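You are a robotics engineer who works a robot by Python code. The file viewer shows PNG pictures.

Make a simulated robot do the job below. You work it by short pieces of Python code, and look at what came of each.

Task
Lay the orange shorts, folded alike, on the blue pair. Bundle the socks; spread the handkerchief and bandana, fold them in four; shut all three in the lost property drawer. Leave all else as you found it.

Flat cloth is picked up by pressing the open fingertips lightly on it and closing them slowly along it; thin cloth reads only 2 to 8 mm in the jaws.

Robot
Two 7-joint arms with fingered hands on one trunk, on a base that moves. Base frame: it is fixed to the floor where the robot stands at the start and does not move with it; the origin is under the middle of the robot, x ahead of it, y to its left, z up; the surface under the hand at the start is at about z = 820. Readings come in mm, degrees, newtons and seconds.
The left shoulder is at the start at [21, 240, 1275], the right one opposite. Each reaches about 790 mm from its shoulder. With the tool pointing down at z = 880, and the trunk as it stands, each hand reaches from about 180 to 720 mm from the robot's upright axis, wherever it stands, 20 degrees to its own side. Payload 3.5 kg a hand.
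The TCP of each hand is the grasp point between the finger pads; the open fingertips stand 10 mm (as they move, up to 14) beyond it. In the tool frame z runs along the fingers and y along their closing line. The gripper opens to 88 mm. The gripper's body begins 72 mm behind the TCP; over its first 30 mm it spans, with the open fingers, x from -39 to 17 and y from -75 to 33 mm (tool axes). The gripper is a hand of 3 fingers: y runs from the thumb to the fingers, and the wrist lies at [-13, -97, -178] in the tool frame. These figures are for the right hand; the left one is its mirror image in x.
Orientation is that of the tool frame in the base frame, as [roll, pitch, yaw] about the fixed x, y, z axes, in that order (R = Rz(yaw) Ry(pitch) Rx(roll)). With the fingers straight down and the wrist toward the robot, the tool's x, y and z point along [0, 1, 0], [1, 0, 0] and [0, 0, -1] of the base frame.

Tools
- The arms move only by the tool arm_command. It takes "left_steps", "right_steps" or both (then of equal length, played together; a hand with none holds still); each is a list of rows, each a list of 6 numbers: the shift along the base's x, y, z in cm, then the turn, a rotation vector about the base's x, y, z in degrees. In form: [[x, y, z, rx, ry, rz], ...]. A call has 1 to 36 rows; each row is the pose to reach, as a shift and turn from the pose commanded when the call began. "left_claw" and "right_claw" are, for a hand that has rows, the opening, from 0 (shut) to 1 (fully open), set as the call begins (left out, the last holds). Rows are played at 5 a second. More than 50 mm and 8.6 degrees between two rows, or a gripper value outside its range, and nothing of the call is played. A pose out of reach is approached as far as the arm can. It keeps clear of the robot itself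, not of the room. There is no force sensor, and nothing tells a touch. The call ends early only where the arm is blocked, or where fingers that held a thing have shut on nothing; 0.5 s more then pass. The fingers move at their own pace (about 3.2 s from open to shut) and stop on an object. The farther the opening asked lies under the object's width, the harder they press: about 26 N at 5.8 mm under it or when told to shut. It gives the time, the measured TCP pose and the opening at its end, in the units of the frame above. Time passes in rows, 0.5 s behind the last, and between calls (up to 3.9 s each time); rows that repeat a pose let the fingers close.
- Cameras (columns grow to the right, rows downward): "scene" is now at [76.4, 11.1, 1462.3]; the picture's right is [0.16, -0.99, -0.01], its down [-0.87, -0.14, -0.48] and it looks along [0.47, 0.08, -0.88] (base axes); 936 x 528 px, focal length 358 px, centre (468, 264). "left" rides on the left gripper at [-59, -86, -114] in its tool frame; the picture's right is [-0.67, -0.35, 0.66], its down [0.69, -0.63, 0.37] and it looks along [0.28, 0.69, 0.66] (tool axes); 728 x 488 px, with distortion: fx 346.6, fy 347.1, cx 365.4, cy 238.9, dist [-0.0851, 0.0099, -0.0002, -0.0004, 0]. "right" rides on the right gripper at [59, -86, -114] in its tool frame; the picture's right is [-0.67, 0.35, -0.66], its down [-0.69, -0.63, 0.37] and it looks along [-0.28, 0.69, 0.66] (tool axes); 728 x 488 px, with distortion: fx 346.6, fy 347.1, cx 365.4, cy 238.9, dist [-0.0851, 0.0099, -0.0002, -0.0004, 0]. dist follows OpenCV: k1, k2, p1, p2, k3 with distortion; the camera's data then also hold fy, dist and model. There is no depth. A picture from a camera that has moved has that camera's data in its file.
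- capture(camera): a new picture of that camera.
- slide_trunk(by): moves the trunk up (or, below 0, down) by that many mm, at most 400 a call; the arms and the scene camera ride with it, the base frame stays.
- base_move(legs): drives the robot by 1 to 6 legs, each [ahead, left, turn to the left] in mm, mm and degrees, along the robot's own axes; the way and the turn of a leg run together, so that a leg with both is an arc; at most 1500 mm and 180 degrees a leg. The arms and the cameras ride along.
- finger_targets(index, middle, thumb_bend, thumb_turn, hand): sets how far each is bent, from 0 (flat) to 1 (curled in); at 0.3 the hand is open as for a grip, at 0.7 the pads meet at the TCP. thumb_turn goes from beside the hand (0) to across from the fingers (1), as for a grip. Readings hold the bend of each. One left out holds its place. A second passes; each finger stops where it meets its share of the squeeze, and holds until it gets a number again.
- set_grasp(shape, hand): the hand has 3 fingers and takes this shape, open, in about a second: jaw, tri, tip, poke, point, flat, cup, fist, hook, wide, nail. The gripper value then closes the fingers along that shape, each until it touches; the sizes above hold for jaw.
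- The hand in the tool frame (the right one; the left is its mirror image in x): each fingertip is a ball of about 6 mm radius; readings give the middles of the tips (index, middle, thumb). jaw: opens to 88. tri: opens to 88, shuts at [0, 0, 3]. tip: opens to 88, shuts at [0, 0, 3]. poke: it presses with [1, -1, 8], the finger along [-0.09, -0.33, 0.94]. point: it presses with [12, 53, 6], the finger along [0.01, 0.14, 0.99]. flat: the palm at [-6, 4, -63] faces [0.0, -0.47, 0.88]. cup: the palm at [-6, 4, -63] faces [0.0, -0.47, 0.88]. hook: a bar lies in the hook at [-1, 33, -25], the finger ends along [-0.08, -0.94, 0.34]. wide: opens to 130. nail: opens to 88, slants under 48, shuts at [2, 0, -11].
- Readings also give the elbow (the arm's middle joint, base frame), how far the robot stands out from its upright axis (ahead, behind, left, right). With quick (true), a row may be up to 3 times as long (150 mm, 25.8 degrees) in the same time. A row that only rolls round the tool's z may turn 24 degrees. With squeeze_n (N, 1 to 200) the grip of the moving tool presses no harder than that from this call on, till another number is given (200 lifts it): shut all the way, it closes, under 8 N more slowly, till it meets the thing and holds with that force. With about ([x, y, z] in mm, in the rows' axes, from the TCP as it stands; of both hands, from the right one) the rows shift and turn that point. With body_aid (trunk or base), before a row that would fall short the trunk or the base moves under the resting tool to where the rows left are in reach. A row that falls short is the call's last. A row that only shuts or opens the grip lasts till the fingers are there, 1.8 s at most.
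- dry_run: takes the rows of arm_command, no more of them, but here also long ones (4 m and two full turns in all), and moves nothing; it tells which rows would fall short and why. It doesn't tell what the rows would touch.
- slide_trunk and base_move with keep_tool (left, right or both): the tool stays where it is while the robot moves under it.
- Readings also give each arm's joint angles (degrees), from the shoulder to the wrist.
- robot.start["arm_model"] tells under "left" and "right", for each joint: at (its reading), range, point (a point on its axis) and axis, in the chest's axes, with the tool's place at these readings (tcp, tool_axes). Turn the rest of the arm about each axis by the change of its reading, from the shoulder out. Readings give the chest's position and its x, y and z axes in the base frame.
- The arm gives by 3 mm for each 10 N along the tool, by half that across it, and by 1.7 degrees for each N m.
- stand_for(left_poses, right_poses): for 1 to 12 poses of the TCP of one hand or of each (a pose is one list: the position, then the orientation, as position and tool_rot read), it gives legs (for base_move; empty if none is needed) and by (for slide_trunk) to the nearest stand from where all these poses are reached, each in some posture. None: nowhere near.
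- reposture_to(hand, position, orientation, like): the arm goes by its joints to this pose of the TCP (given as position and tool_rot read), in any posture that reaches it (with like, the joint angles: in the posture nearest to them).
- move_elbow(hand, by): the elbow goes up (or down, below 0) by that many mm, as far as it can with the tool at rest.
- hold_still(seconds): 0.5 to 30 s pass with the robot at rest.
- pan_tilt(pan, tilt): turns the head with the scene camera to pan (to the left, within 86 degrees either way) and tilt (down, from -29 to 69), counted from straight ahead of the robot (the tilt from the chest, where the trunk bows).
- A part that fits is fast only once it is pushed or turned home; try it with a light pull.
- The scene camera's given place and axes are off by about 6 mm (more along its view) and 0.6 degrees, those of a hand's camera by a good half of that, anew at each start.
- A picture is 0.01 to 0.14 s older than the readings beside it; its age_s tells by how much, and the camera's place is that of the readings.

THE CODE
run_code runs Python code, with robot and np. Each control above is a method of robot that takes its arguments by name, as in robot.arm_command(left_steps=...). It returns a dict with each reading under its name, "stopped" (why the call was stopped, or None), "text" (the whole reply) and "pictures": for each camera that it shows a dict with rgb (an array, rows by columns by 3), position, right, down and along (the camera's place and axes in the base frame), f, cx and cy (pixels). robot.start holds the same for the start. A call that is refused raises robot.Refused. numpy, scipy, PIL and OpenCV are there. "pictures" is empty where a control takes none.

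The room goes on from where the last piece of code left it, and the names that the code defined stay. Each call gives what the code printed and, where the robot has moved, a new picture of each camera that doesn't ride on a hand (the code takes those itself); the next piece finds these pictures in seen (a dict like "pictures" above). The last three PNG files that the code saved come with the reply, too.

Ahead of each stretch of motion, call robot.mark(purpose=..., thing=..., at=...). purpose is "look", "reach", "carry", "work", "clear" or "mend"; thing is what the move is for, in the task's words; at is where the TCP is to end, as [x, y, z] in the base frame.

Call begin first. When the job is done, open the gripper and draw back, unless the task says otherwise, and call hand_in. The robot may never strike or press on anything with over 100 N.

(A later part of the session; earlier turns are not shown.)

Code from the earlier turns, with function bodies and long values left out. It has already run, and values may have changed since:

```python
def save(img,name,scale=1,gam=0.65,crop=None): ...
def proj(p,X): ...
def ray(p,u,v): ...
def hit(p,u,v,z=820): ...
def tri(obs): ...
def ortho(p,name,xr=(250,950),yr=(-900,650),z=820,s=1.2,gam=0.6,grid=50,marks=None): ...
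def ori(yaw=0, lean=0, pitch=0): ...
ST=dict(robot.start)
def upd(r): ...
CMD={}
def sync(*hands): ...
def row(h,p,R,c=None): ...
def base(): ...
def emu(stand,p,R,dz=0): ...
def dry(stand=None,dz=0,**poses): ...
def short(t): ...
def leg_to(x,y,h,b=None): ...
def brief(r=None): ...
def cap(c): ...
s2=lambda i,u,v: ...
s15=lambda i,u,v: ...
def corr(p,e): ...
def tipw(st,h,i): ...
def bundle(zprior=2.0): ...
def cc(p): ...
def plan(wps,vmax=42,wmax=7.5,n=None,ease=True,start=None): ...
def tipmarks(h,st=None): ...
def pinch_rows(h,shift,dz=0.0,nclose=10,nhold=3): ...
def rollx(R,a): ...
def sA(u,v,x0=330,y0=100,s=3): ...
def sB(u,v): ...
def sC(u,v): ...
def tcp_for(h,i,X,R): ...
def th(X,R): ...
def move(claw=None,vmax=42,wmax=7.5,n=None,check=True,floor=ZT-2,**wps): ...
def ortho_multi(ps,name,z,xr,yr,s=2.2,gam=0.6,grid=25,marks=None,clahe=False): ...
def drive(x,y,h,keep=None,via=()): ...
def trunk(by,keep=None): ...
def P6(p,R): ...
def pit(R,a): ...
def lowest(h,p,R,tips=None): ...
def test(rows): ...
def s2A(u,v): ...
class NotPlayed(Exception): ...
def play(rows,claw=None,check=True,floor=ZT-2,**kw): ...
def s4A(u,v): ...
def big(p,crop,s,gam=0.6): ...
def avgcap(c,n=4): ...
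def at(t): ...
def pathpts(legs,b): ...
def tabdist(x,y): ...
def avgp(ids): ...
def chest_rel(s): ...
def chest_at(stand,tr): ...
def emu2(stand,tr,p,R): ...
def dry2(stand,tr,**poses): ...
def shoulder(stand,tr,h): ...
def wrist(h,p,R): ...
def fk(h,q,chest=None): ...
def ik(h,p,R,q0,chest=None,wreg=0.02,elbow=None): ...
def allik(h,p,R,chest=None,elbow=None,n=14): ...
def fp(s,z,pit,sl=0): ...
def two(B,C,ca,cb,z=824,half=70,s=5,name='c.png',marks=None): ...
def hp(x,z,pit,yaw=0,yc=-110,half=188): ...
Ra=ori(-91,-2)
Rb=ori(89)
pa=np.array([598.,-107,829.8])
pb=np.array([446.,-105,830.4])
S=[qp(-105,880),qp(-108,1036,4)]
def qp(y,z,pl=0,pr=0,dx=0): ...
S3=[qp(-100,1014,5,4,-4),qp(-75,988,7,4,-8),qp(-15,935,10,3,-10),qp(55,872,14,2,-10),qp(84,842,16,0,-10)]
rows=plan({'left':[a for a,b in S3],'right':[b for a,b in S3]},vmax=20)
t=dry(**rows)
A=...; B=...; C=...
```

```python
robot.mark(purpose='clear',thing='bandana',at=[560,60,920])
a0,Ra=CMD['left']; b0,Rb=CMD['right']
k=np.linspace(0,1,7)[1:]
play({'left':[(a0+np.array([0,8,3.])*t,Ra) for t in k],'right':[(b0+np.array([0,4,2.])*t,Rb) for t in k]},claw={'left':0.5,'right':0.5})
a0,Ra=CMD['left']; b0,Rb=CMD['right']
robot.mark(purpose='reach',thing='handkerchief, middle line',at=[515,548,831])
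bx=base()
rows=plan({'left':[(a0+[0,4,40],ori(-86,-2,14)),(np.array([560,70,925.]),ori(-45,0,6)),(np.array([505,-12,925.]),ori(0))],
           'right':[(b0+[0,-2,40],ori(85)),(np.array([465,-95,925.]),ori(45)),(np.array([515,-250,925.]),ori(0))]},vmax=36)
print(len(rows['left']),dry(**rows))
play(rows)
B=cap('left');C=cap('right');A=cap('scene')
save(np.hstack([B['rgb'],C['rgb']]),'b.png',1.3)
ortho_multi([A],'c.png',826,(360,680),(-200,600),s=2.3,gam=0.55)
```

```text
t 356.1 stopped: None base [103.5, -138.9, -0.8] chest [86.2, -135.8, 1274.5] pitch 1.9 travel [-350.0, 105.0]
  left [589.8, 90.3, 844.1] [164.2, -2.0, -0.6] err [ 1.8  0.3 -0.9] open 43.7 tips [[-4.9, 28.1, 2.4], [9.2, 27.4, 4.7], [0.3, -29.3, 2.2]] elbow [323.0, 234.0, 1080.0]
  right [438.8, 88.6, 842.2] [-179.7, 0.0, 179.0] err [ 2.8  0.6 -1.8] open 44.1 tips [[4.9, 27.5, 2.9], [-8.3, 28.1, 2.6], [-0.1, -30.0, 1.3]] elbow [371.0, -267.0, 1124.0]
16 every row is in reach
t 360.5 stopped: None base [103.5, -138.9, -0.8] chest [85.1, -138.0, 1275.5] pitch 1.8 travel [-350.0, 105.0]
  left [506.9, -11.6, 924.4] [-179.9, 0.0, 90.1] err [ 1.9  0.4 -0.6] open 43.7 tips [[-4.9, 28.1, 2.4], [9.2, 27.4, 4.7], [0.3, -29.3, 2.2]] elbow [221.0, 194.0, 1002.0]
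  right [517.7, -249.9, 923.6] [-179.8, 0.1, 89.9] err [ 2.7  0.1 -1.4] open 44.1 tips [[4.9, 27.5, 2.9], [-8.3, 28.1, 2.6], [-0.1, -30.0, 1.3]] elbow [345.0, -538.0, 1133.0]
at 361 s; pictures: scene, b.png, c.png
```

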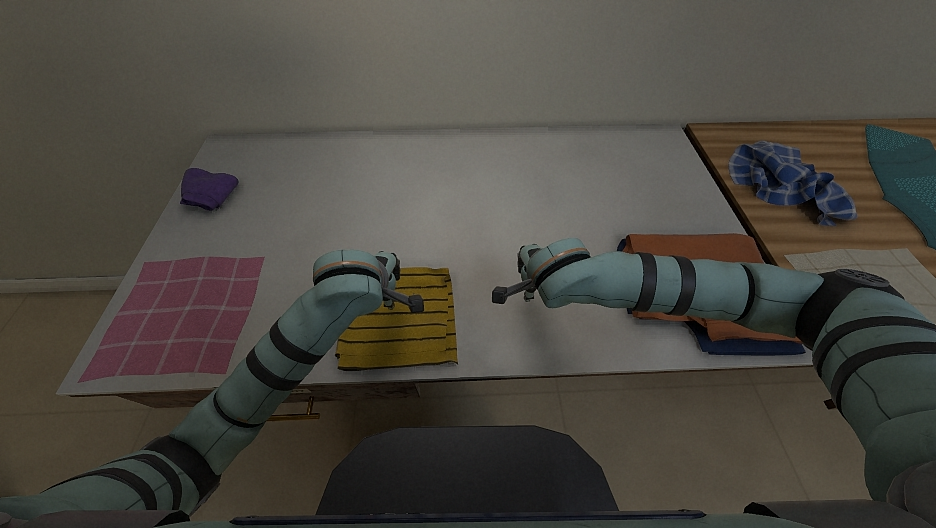

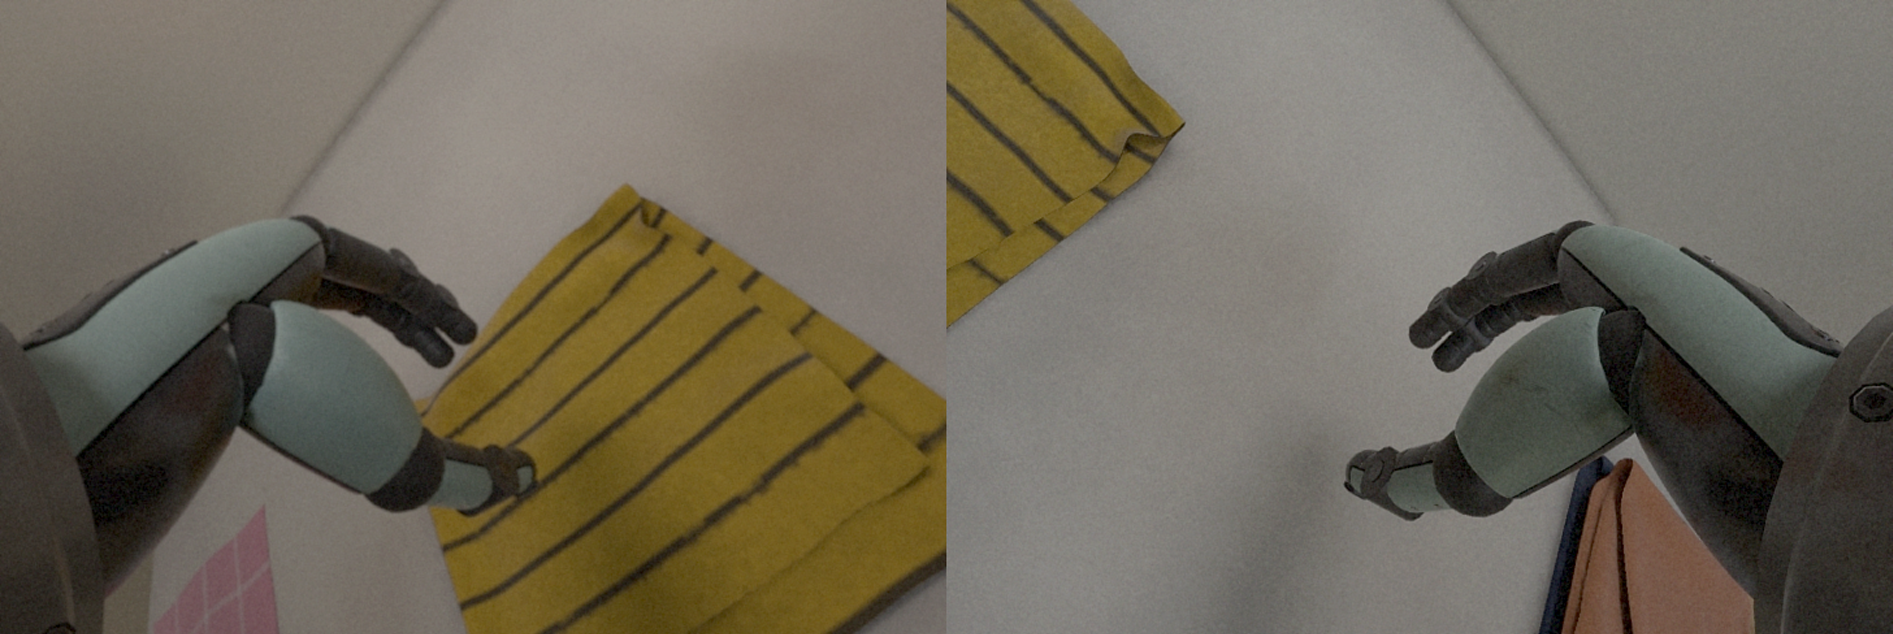

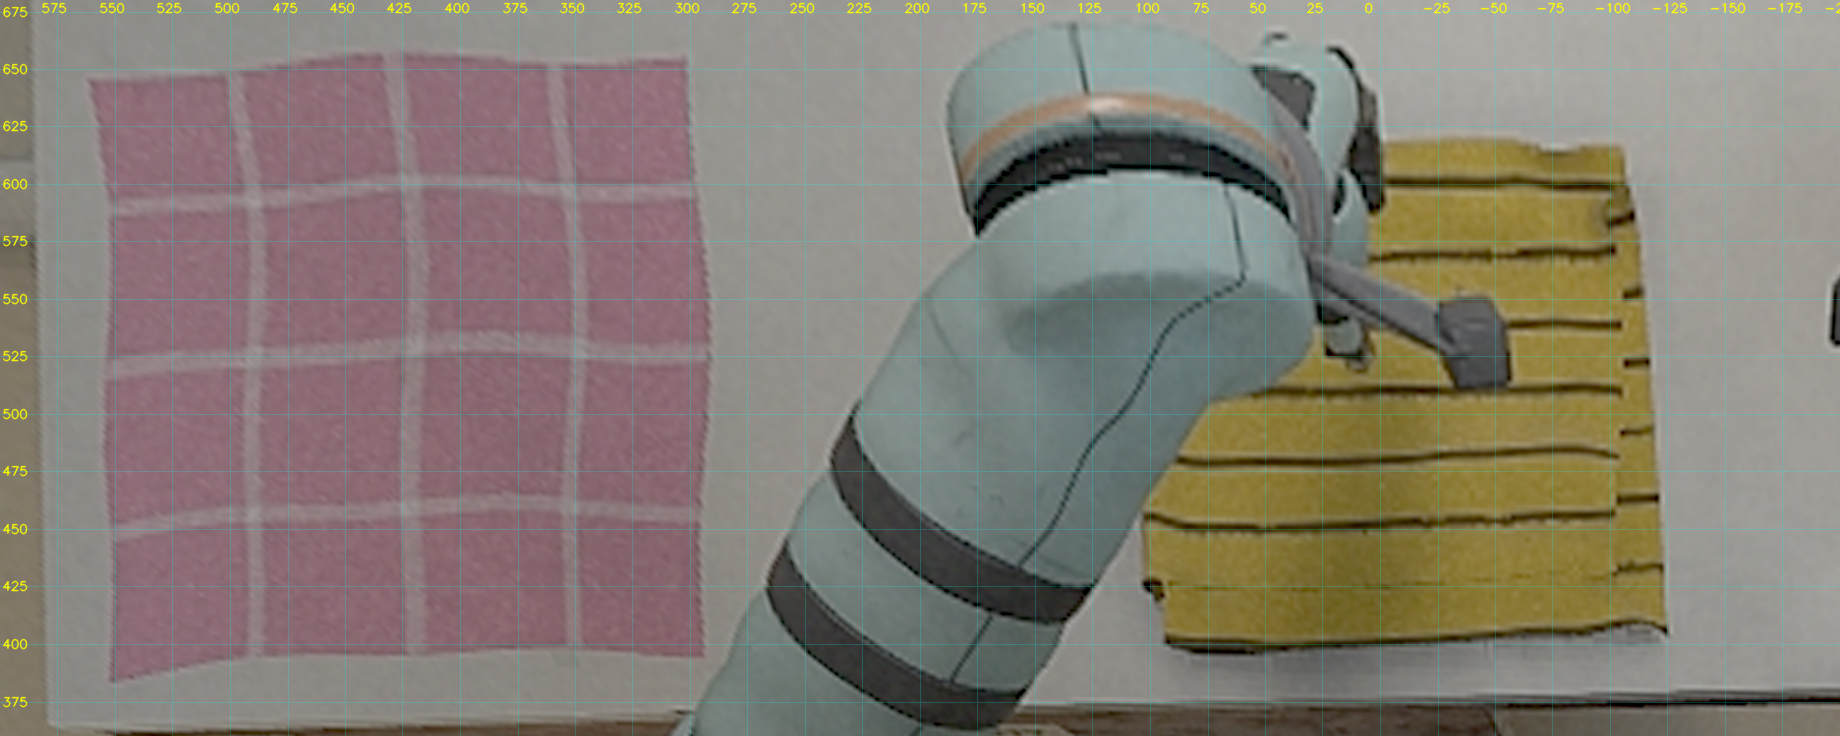

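```python
drive(110,418,-0.3)
B=cap('left');C=cap('right');A=cap('scene')
save(np.hstack([B['rgb'],C['rgb']]),'b.png',1.3)
ortho_multi([A,B,C],'c.png',822,(360,680),(270,590),s=2.0,gam=0.55)
HANDLE_C=avgcap('scene',4)
save(HANDLE_C['rgb'],'a.png',3,crop=(330,340,860,440),gam=0.5)
```

```text
t 364.2 stopped: None base [106.3, 420.5, 0.4] chest [87.9, 423.4, 1275.5] pitch 1.8 travel [-350.0, 104.0]
  left [508.2, 554.4, 923.8] [-179.9, 0.1, 90.7] err [0. 0. 0.] open 43.7 tips [[-4.9, 28.1, 2.4], [9.2, 27.4, 4.7], [0.3, -29.3, 2.2]] elbow [220.0, 756.0, 1002.0]
  right [521.7, 316.7, 923.7] [-179.8, 0.1, 90.6] err [0. 0. 0.] open 44.1 tips [[4.9, 27.5, 2.9], [-8.3, 28.1, 2.6], [-0.1, -30.0, 1.3]] elbow [352.0, 26.0, 1133.0]
at 364 s; pictures: scene, b.png, c.png, a.png
```

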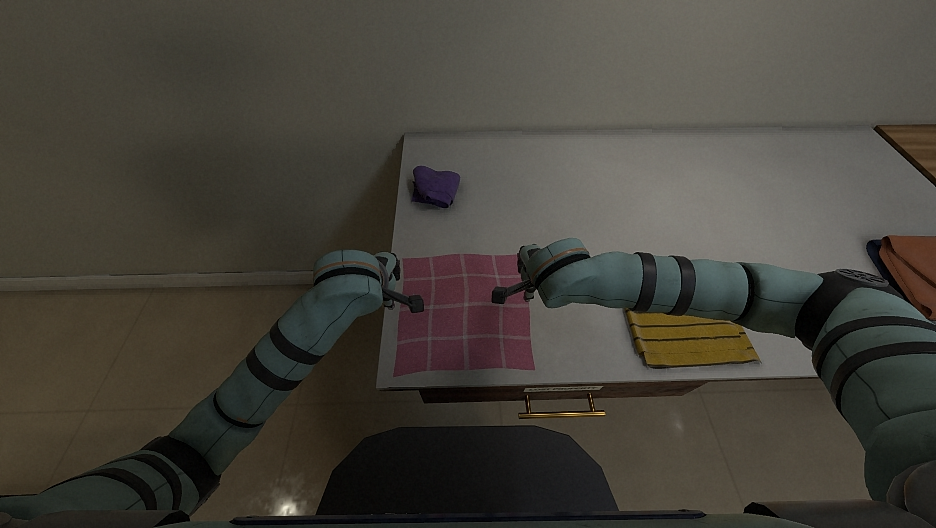

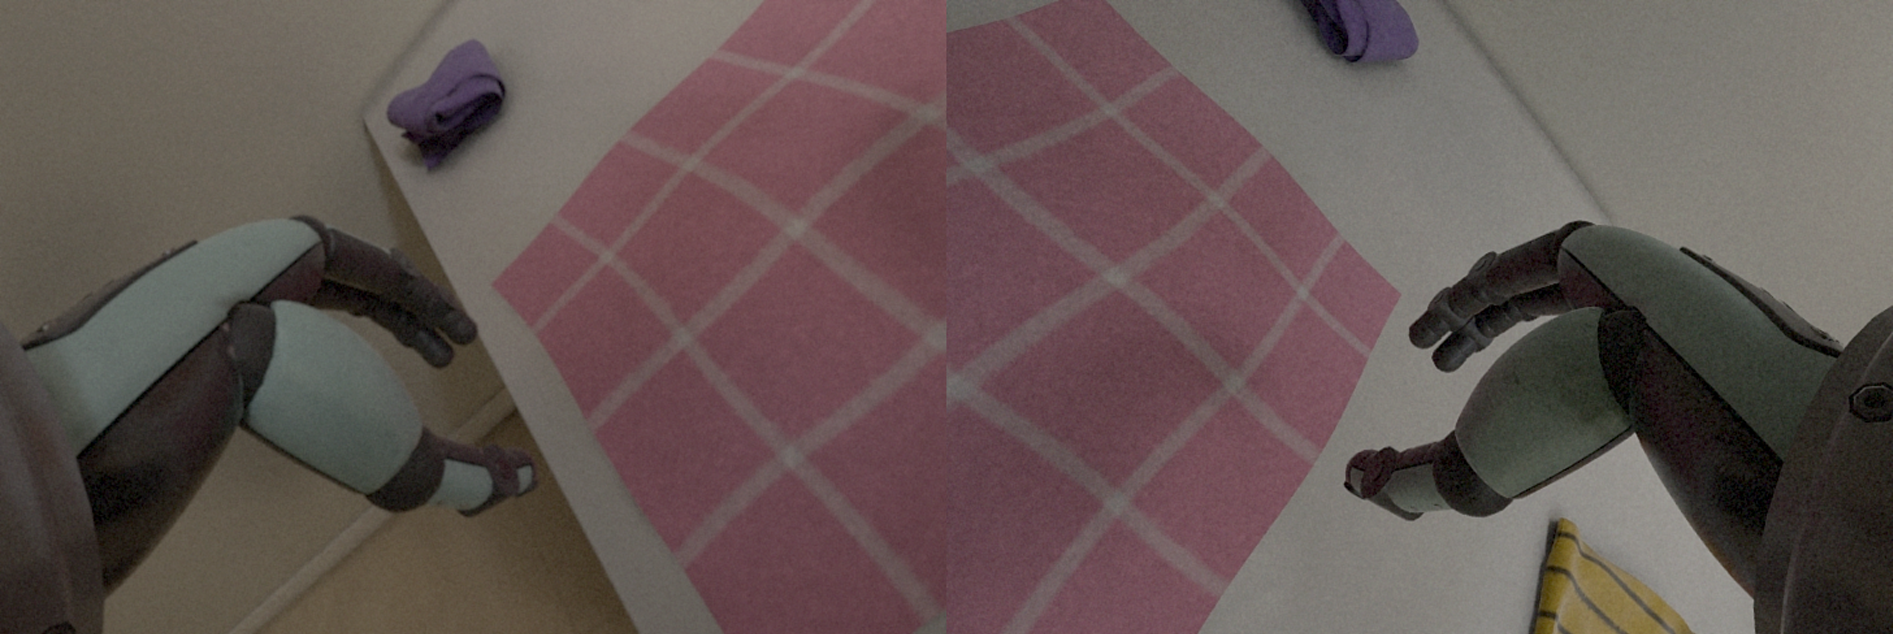

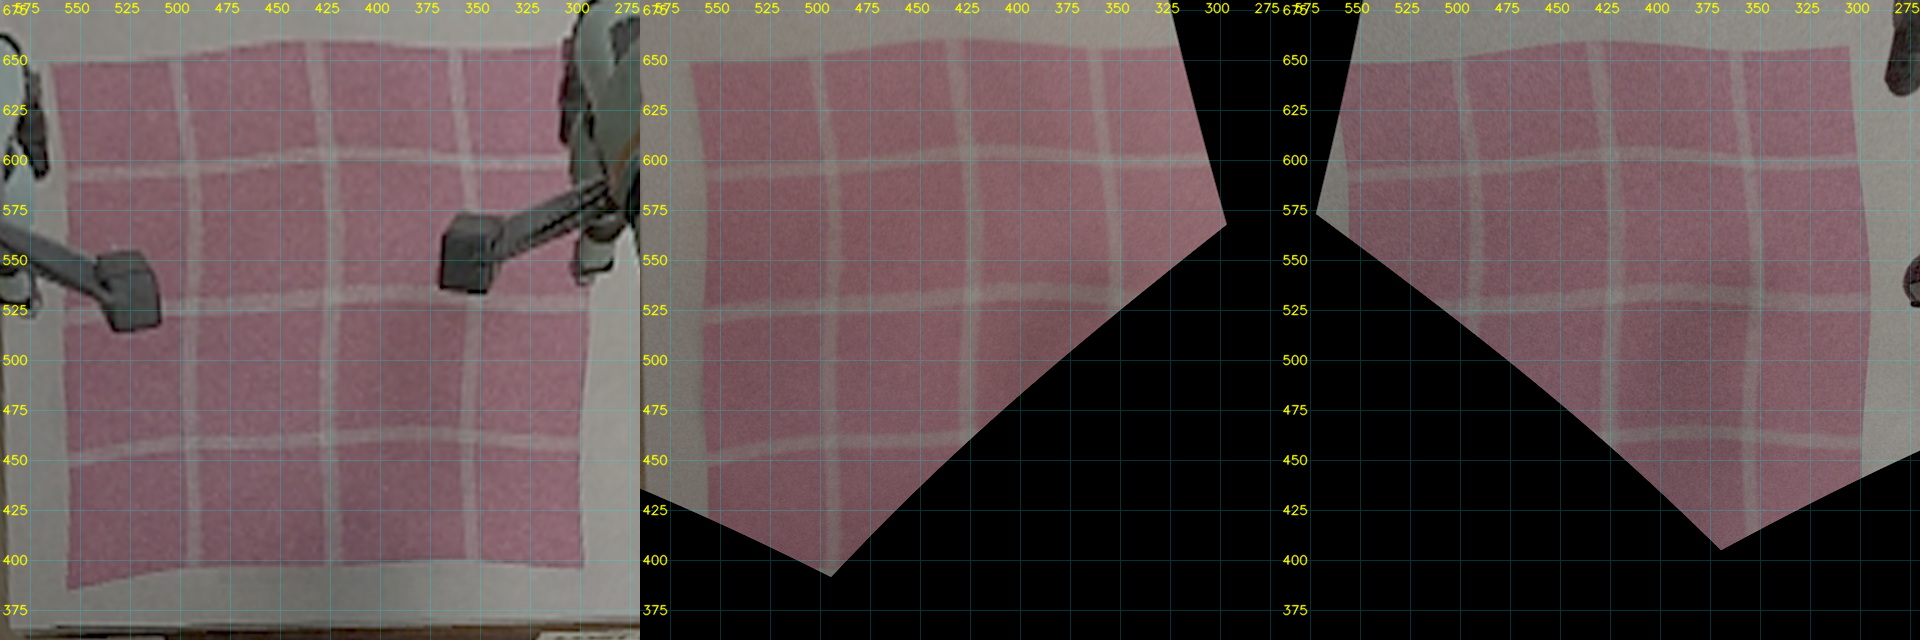

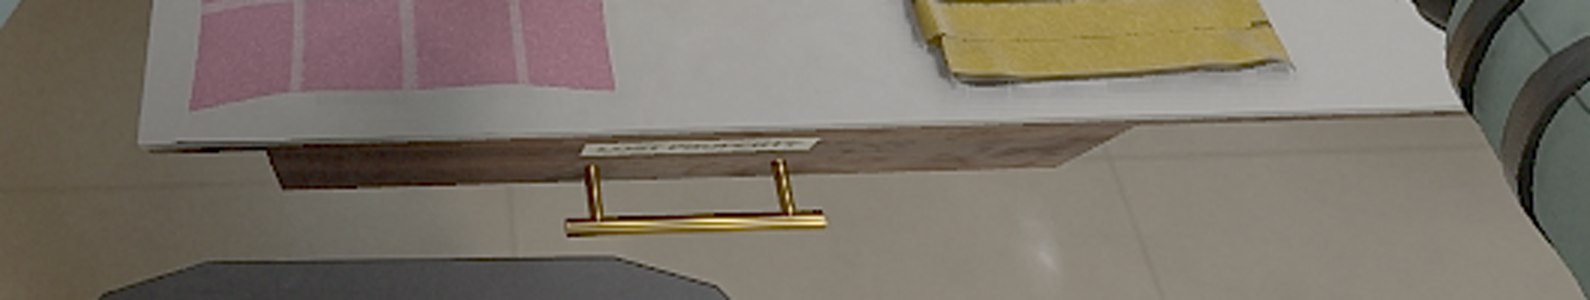

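```python
Ra=ori(2,0,0.8); Rb=ori(2,0,0.8)
pa=np.array([516.5,540.5,829.2]); pb=np.array([524.,312.5,829.6])
move(left=[(pa+[0,1,30],Ra),(pa,Ra)],right=[(pb+[0,0,30],Rb),(pb,Rb)],vmax=24,floor=815)
print(np.round(tipmarks('left')+tipmarks('right'),1))
play({'left':pinch_rows('left',2,0,9,3),'right':pinch_rows('right',2,0,9,3)},claw={'left':0,'right':0},floor=815)
print(np.round(tipmarks('left')+tipmarks('right'),1))
B=cap('left');C=cap('right');A=cap('scene')
save(np.hstack([B['rgb'],C['rgb']]),'b.png',1.3)
ortho_multi([A,B,C],'c.png',822,(360,680),(270,590),s=2.0,gam=0.55)
```

```text
t 365.9 stopped: None base [106.3, 420.5, 0.4] chest [86.8, 422.3, 1275.5] pitch 1.8 travel [-350.0, 104.0]
  left [516.0, 539.5, 830.5] [179.3, 0.0, 91.7] err [-0.5 -1.   1.3] open 43.7 tips [[-4.9, 28.1, 2.4], [9.1, 28.0, 2.9], [0.3, -29.3, 2.2]] elbow [216.0, 756.0, 1001.0]
  right [523.4, 311.7, 830.4] [179.5, 0.1, 92.1] err [-0.6 -0.8  0.8] open 44.2 tips [[4.9, 27.5, 2.9], [-8.3, 28.1, 2.6], [-0.1, -30.0, 1.3]] elbow [334.0, 39.0, 1099.0]
[[544.3 535.4 828.4]
 [543.8 549.4 827.9]
 [486.7 538.9 827.9]
 [550.7 317.6 827.7]
 [551.8 304.4 828.1]
 [493.4 310.5 828.8]]
t 370.8 stopped: None base [106.3, 420.5, 0.4] chest [87.1, 422.0, 1275.4] pitch 1.8 travel [-350.0, 104.0]
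  left [517.7, 539.4, 831.0] [179.3, 0.0, 91.7] err [-0.8 -1.2  1.8] open 0.0 tips [[-5.2, 2.2, 3.0], [9.0, -1.6, 3.3], [0.0, -7.3, 1.8]] elbow [217.0, 756.0, 1002.0]
  right [525.4, 311.9, 829.6] [179.2, 0.1, 92.1] err [-0.6 -0.7  0. ] open 0.0 tips [[5.3, -0.5, 1.9], [-8.4, -7.8, -1.2], [-2.2, 5.6, -0.5]] elbow [334.0, 39.0, 1098.0]
[[520.1 534.3 828. ]
 [515.9 548.3 827.7]
 [510.4 539.2 829.1]
 [524.7 317.2 827.7]
 [517.9 303.2 830.7]
 [531.1 309.9 830.2]]
at 373 s; pictures: scene, b.png, c.png
```

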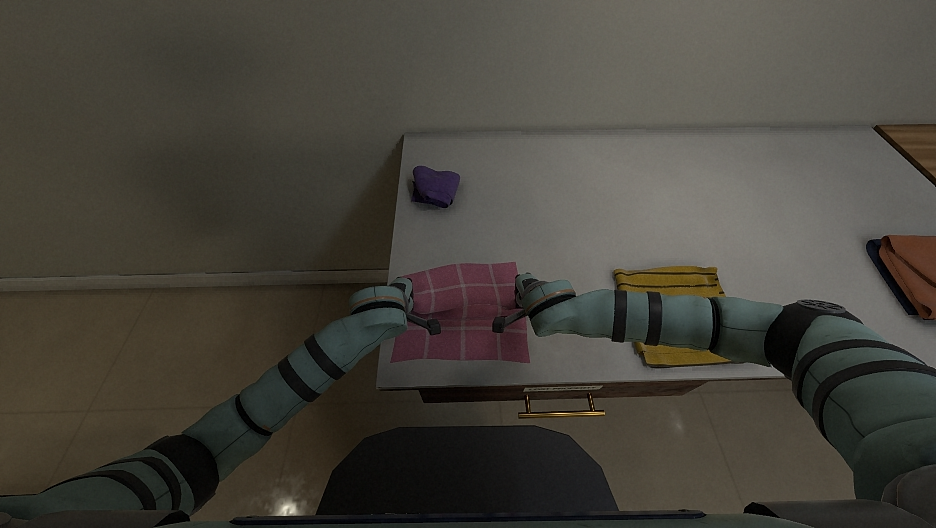

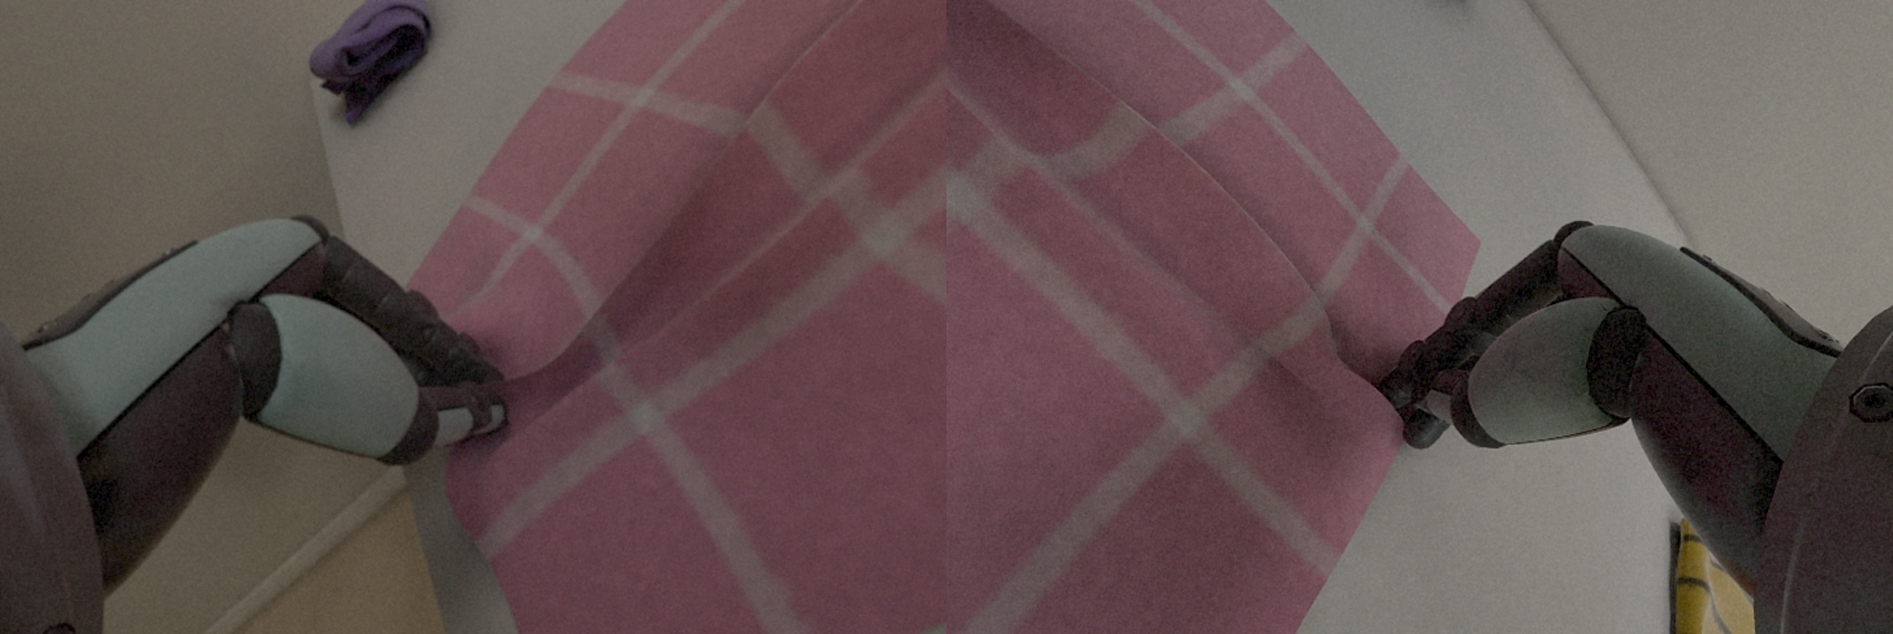

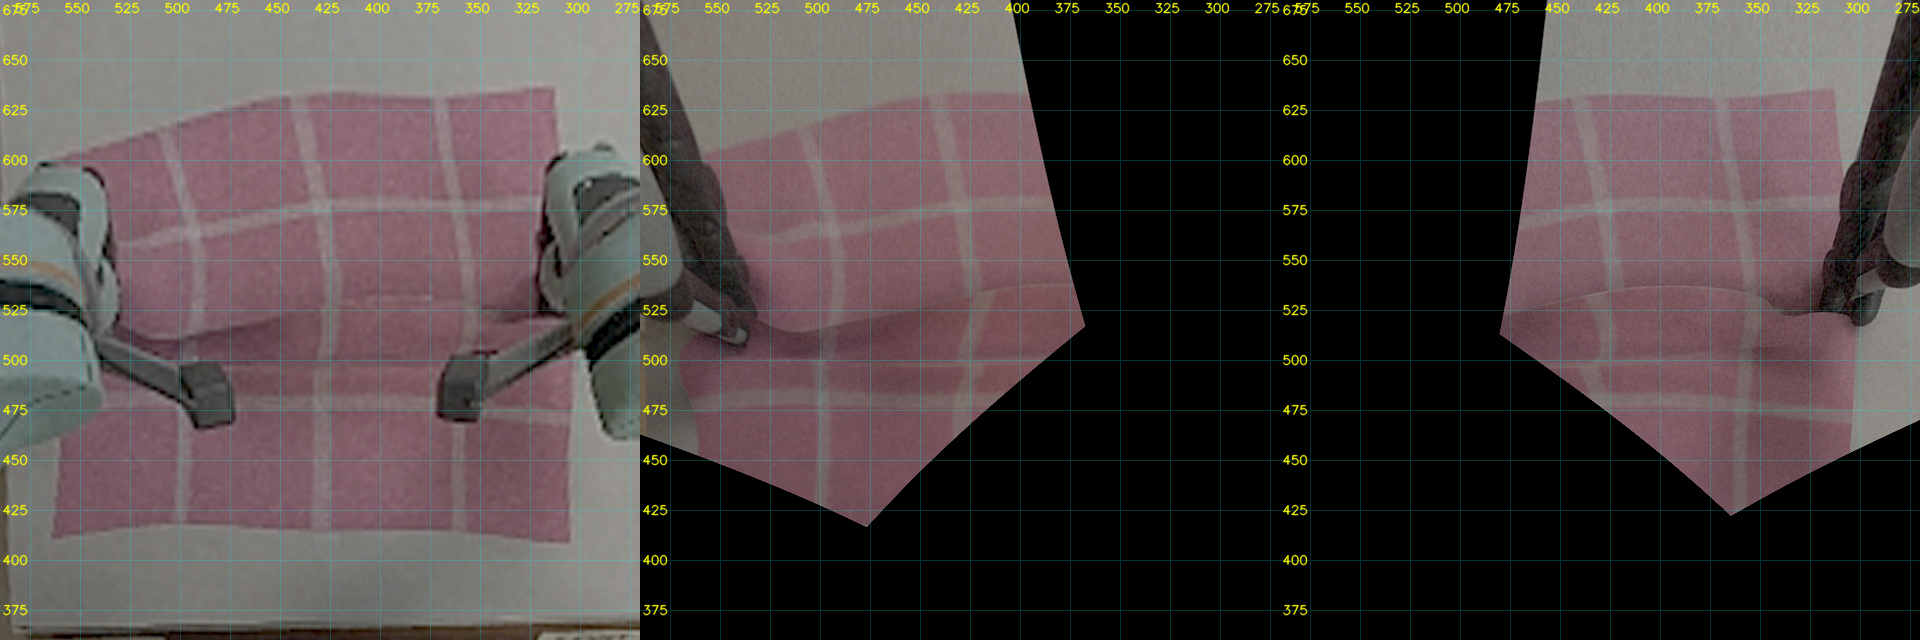

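```python
robot.mark(purpose='mend',thing='handkerchief, right pinch again',at=[526,322,830])
b0,_=CMD['right']; Rb=ori(2,0,2.5)
pb=np.array([526.,321,828.6])
rows=plan({'right':[(b0+[0,-2,16],ori(2,0,1.5)),(pb+[0,-3,26],Rb)]},n=7)
play(rows,claw={'right':0.44},floor=815)
print(ST['right_fingertips'])
C1=cap('right')
move(right=[(pb,Rb)],vmax=12,floor=814)
print(np.round(tipmarks('right'),1))
C=cap('right')
save(np.hstack([C1['rgb'],C['rgb']]),'b.png',1.3)
```

```text
t 375.8 stopped: None base [106.3, 420.5, 0.4] chest [87.2, 422.0, 1275.4] pitch 1.8 travel [-350.0, 104.0]
  left [517.8, 539.4, 831.0] [179.3, 0.0, 91.7] err [-0.7 -1.2  1.8] open 0.0 tips [[-5.2, 2.2, 3.0], [9.0, -1.6, 3.3], [0.0, -7.3, 1.8]] elbow [217.0, 756.0, 1002.0]
  right [526.2, 317.0, 854.5] [177.5, 0.0, 92.1] err [ 0.2 -1.  -0.1] open 38.1 tips [[4.0, 24.6, 3.2], [-9.3, 24.9, 2.5], [-0.3, -26.1, 2.8]] elbow [335.0, 36.0, 1102.0]
[[4.0, 24.6, 3.2], [-9.3, 24.9, 2.5], [-0.3, -26.1, 2.8]]
t 377.0 stopped: None base [106.3, 420.5, 0.4] chest [86.2, 422.3, 1275.5] pitch 1.8 travel [-350.0, 104.0]
  left [518.1, 539.3, 831.0] [179.3, 0.0, 91.7] err [-0.4 -1.3  1.8] open 0.0 tips [[-5.2, 2.2, 3.0], [9.0, -1.6, 3.3], [0.0, -7.3, 1.8]] elbow [218.0, 755.0, 1002.0]
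  right [525.5, 320.1, 831.0] [177.6, 0.0, 92.1] err [-0.5 -0.9  2.4] open 38.5 tips [[4.0, 24.6, 3.2], [-9.3, 24.9, 2.5], [-0.3, -26.1, 2.8]] elbow [334.0, 45.0, 1095.0]
[[550.  325.  828.8]
 [550.8 311.7 829.5]
 [499.6 318.8 827.1]]
at 377 s; pictures: scene, b.png
```

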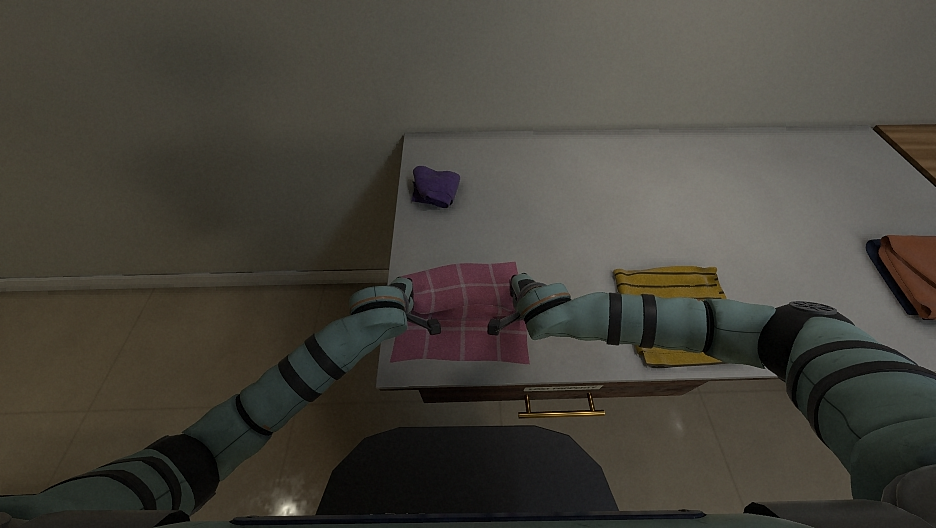

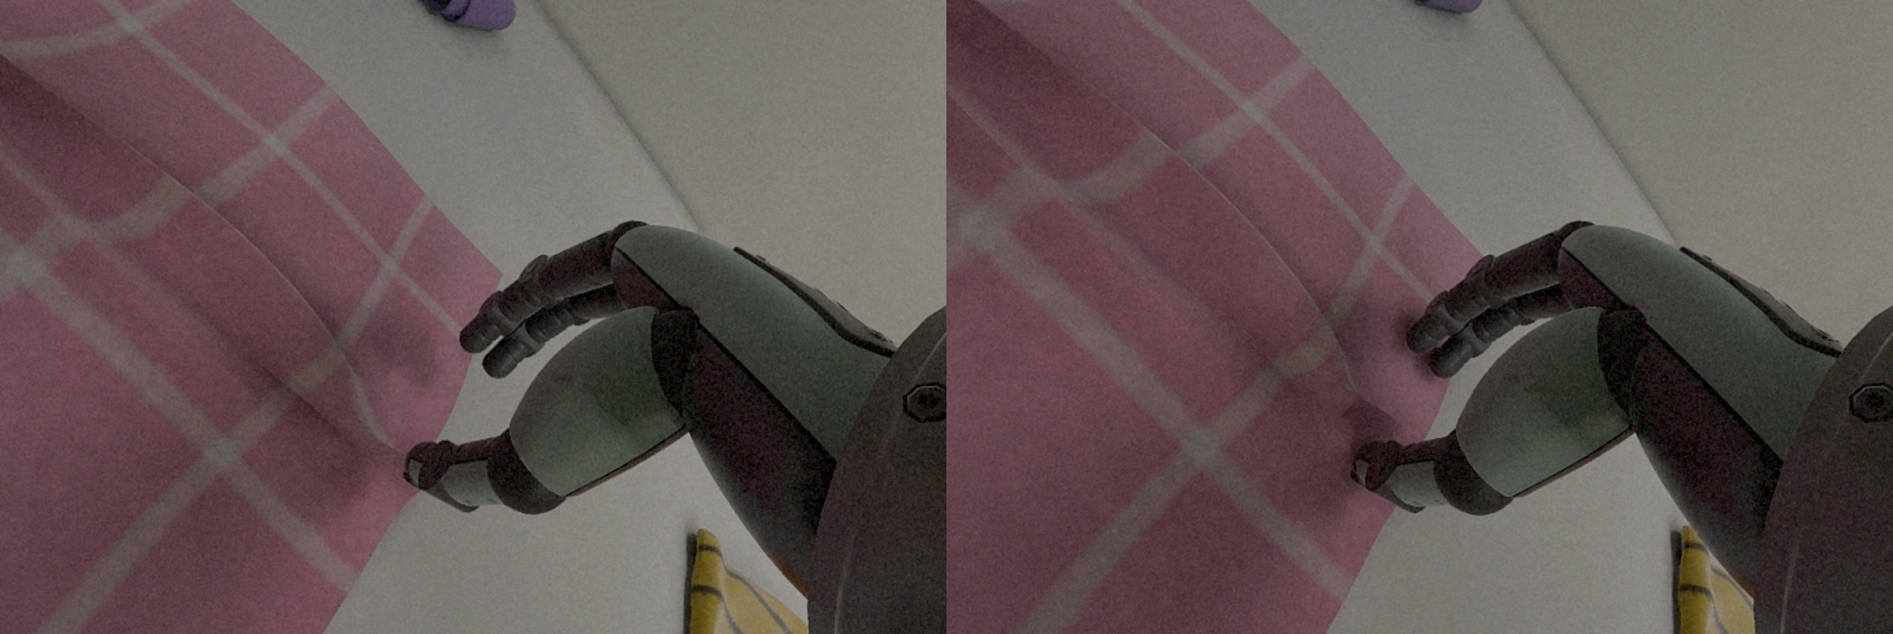

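```python
Rb=ori(2,0,0.9)
rows=[(pb+[0,0,-0.8],Rb)]*12
play({'right':rows},claw={'right':0},floor=814)
print(np.round(tipmarks('right'),1))
B=cap('left');C=cap('right');A=cap('scene')
save(np.hstack([B['rgb'],C['rgb']]),'b.png',1.3)
ortho_multi([A,B,C],'c.png',822,(360,680),(270,590),s=2.0,gam=0.55)
```

```text
t 379.6 stopped: None base [106.3, 420.5, 0.4] chest [85.9, 422.4, 1275.5] pitch 1.7 travel [-350.0, 104.0]
  left [518.0, 539.3, 831.0] [179.3, 0.0, 91.7] err [-0.5 -1.3  1.8] open 0.0 tips [[-5.2, 2.2, 3.0], [9.0, -1.6, 3.3], [0.0, -7.3, 1.8]] elbow [218.0, 755.0, 1002.0]
  right [525.1, 320.6, 830.7] [179.3, 0.0, 92.1] err [-0.9 -0.4  2.9] open 0.0 tips [[5.3, 1.4, 2.7], [-10.2, -0.9, 3.3], [-0.5, -12.0, 2.4]] elbow [337.0, 46.0, 1097.1]
[[526.3 325.9 828. ]
 [524.6 310.4 827.4]
 [513.2 319.7 828.2]]
at 380 s; pictures: scene, b.png, c.png
```

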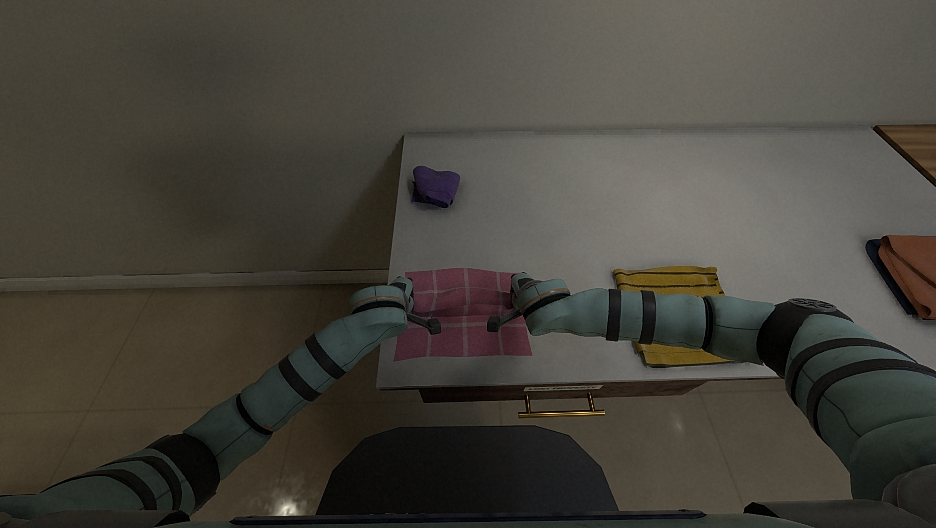

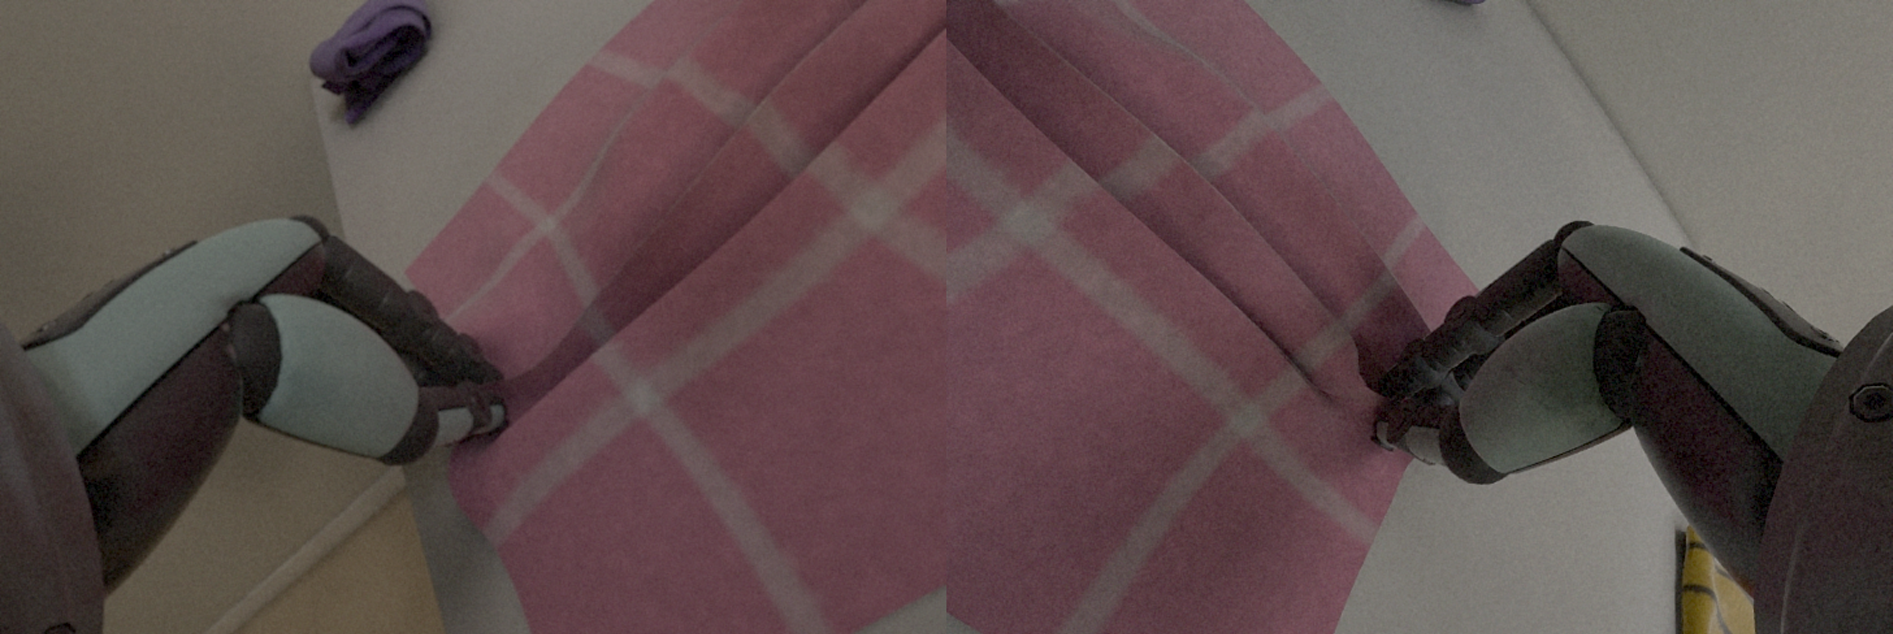

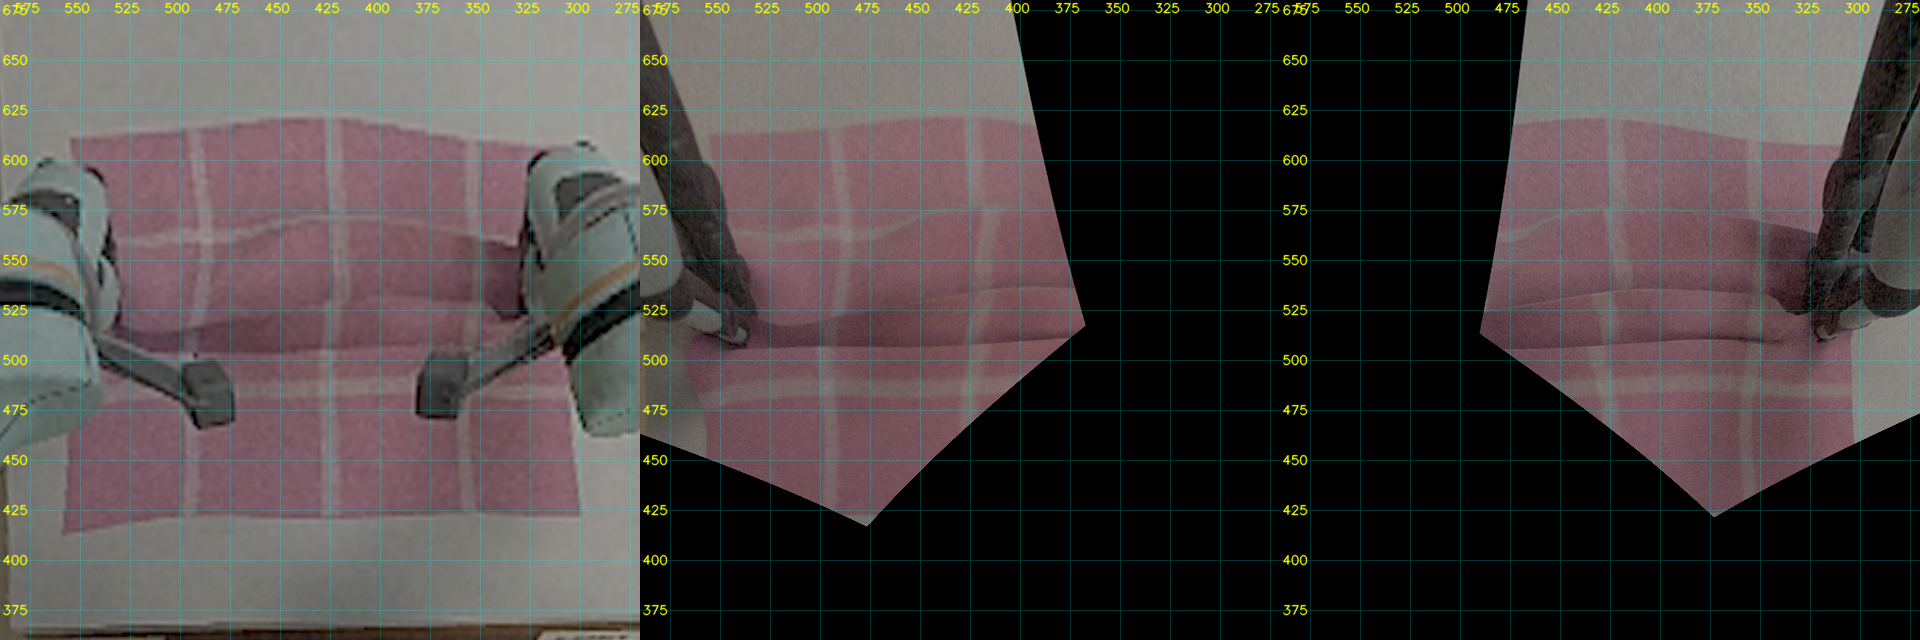

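```python
def hp2(x,z,pit,half=110): return (np.array([x-3,430+half,z]),ori(2,0,pit)),(np.array([x+3,430-half,z]),ori(2,0,pit))
robot.mark(purpose='work',thing='fold the handkerchief in half',at=[445,540,838])
S=[hp2(522,870,1),hp2(545,955,2)]
S3=[hp2(546,930,4),hp2(522,905,8),hp2(478,865,13),hp2(448,839,16)]
print(dry(left=[a for a,b in S+S3],right=[b for a,b in S+S3]))
play(plan({'left':[a for a,b in S],'right':[b for a,b in S]},vmax=22),floor=814)
B=cap('left');C=cap('right');A=cap('scene')
save(np.hstack([B['rgb'],C['rgb']]),'b.png',1.3)
save(A['rgb'],'a.png',5,crop=(340,220,600,380))
```

```text
every row is in reach
t 381.6 stopped: None base [106.3, 420.5, 0.4] chest [88.2, 422.1, 1276.0] pitch 1.9 travel [-350.0, 104.0]
  left [541.8, 538.7, 955.7] [178.2, -0.3, 91.9] err [-0.2 -1.3  0.7] open 0.0 tips [[-5.2, 2.2, 3.0], [9.0, -1.6, 3.3], [0.0, -7.3, 1.8]] elbow [251.0, 726.0, 1006.0]
  right [547.6, 318.9, 955.3] [178.2, -0.2, 92.1] err [-0.4 -1.1  0.3] open 0.0 tips [[5.3, 1.4, 2.7], [-10.2, -0.9, 3.3], [-0.5, -10.7, 2.6]] elbow [362.0, 27.0, 1148.0]
at 383 s; pictures: scene, b.png, a.png
```

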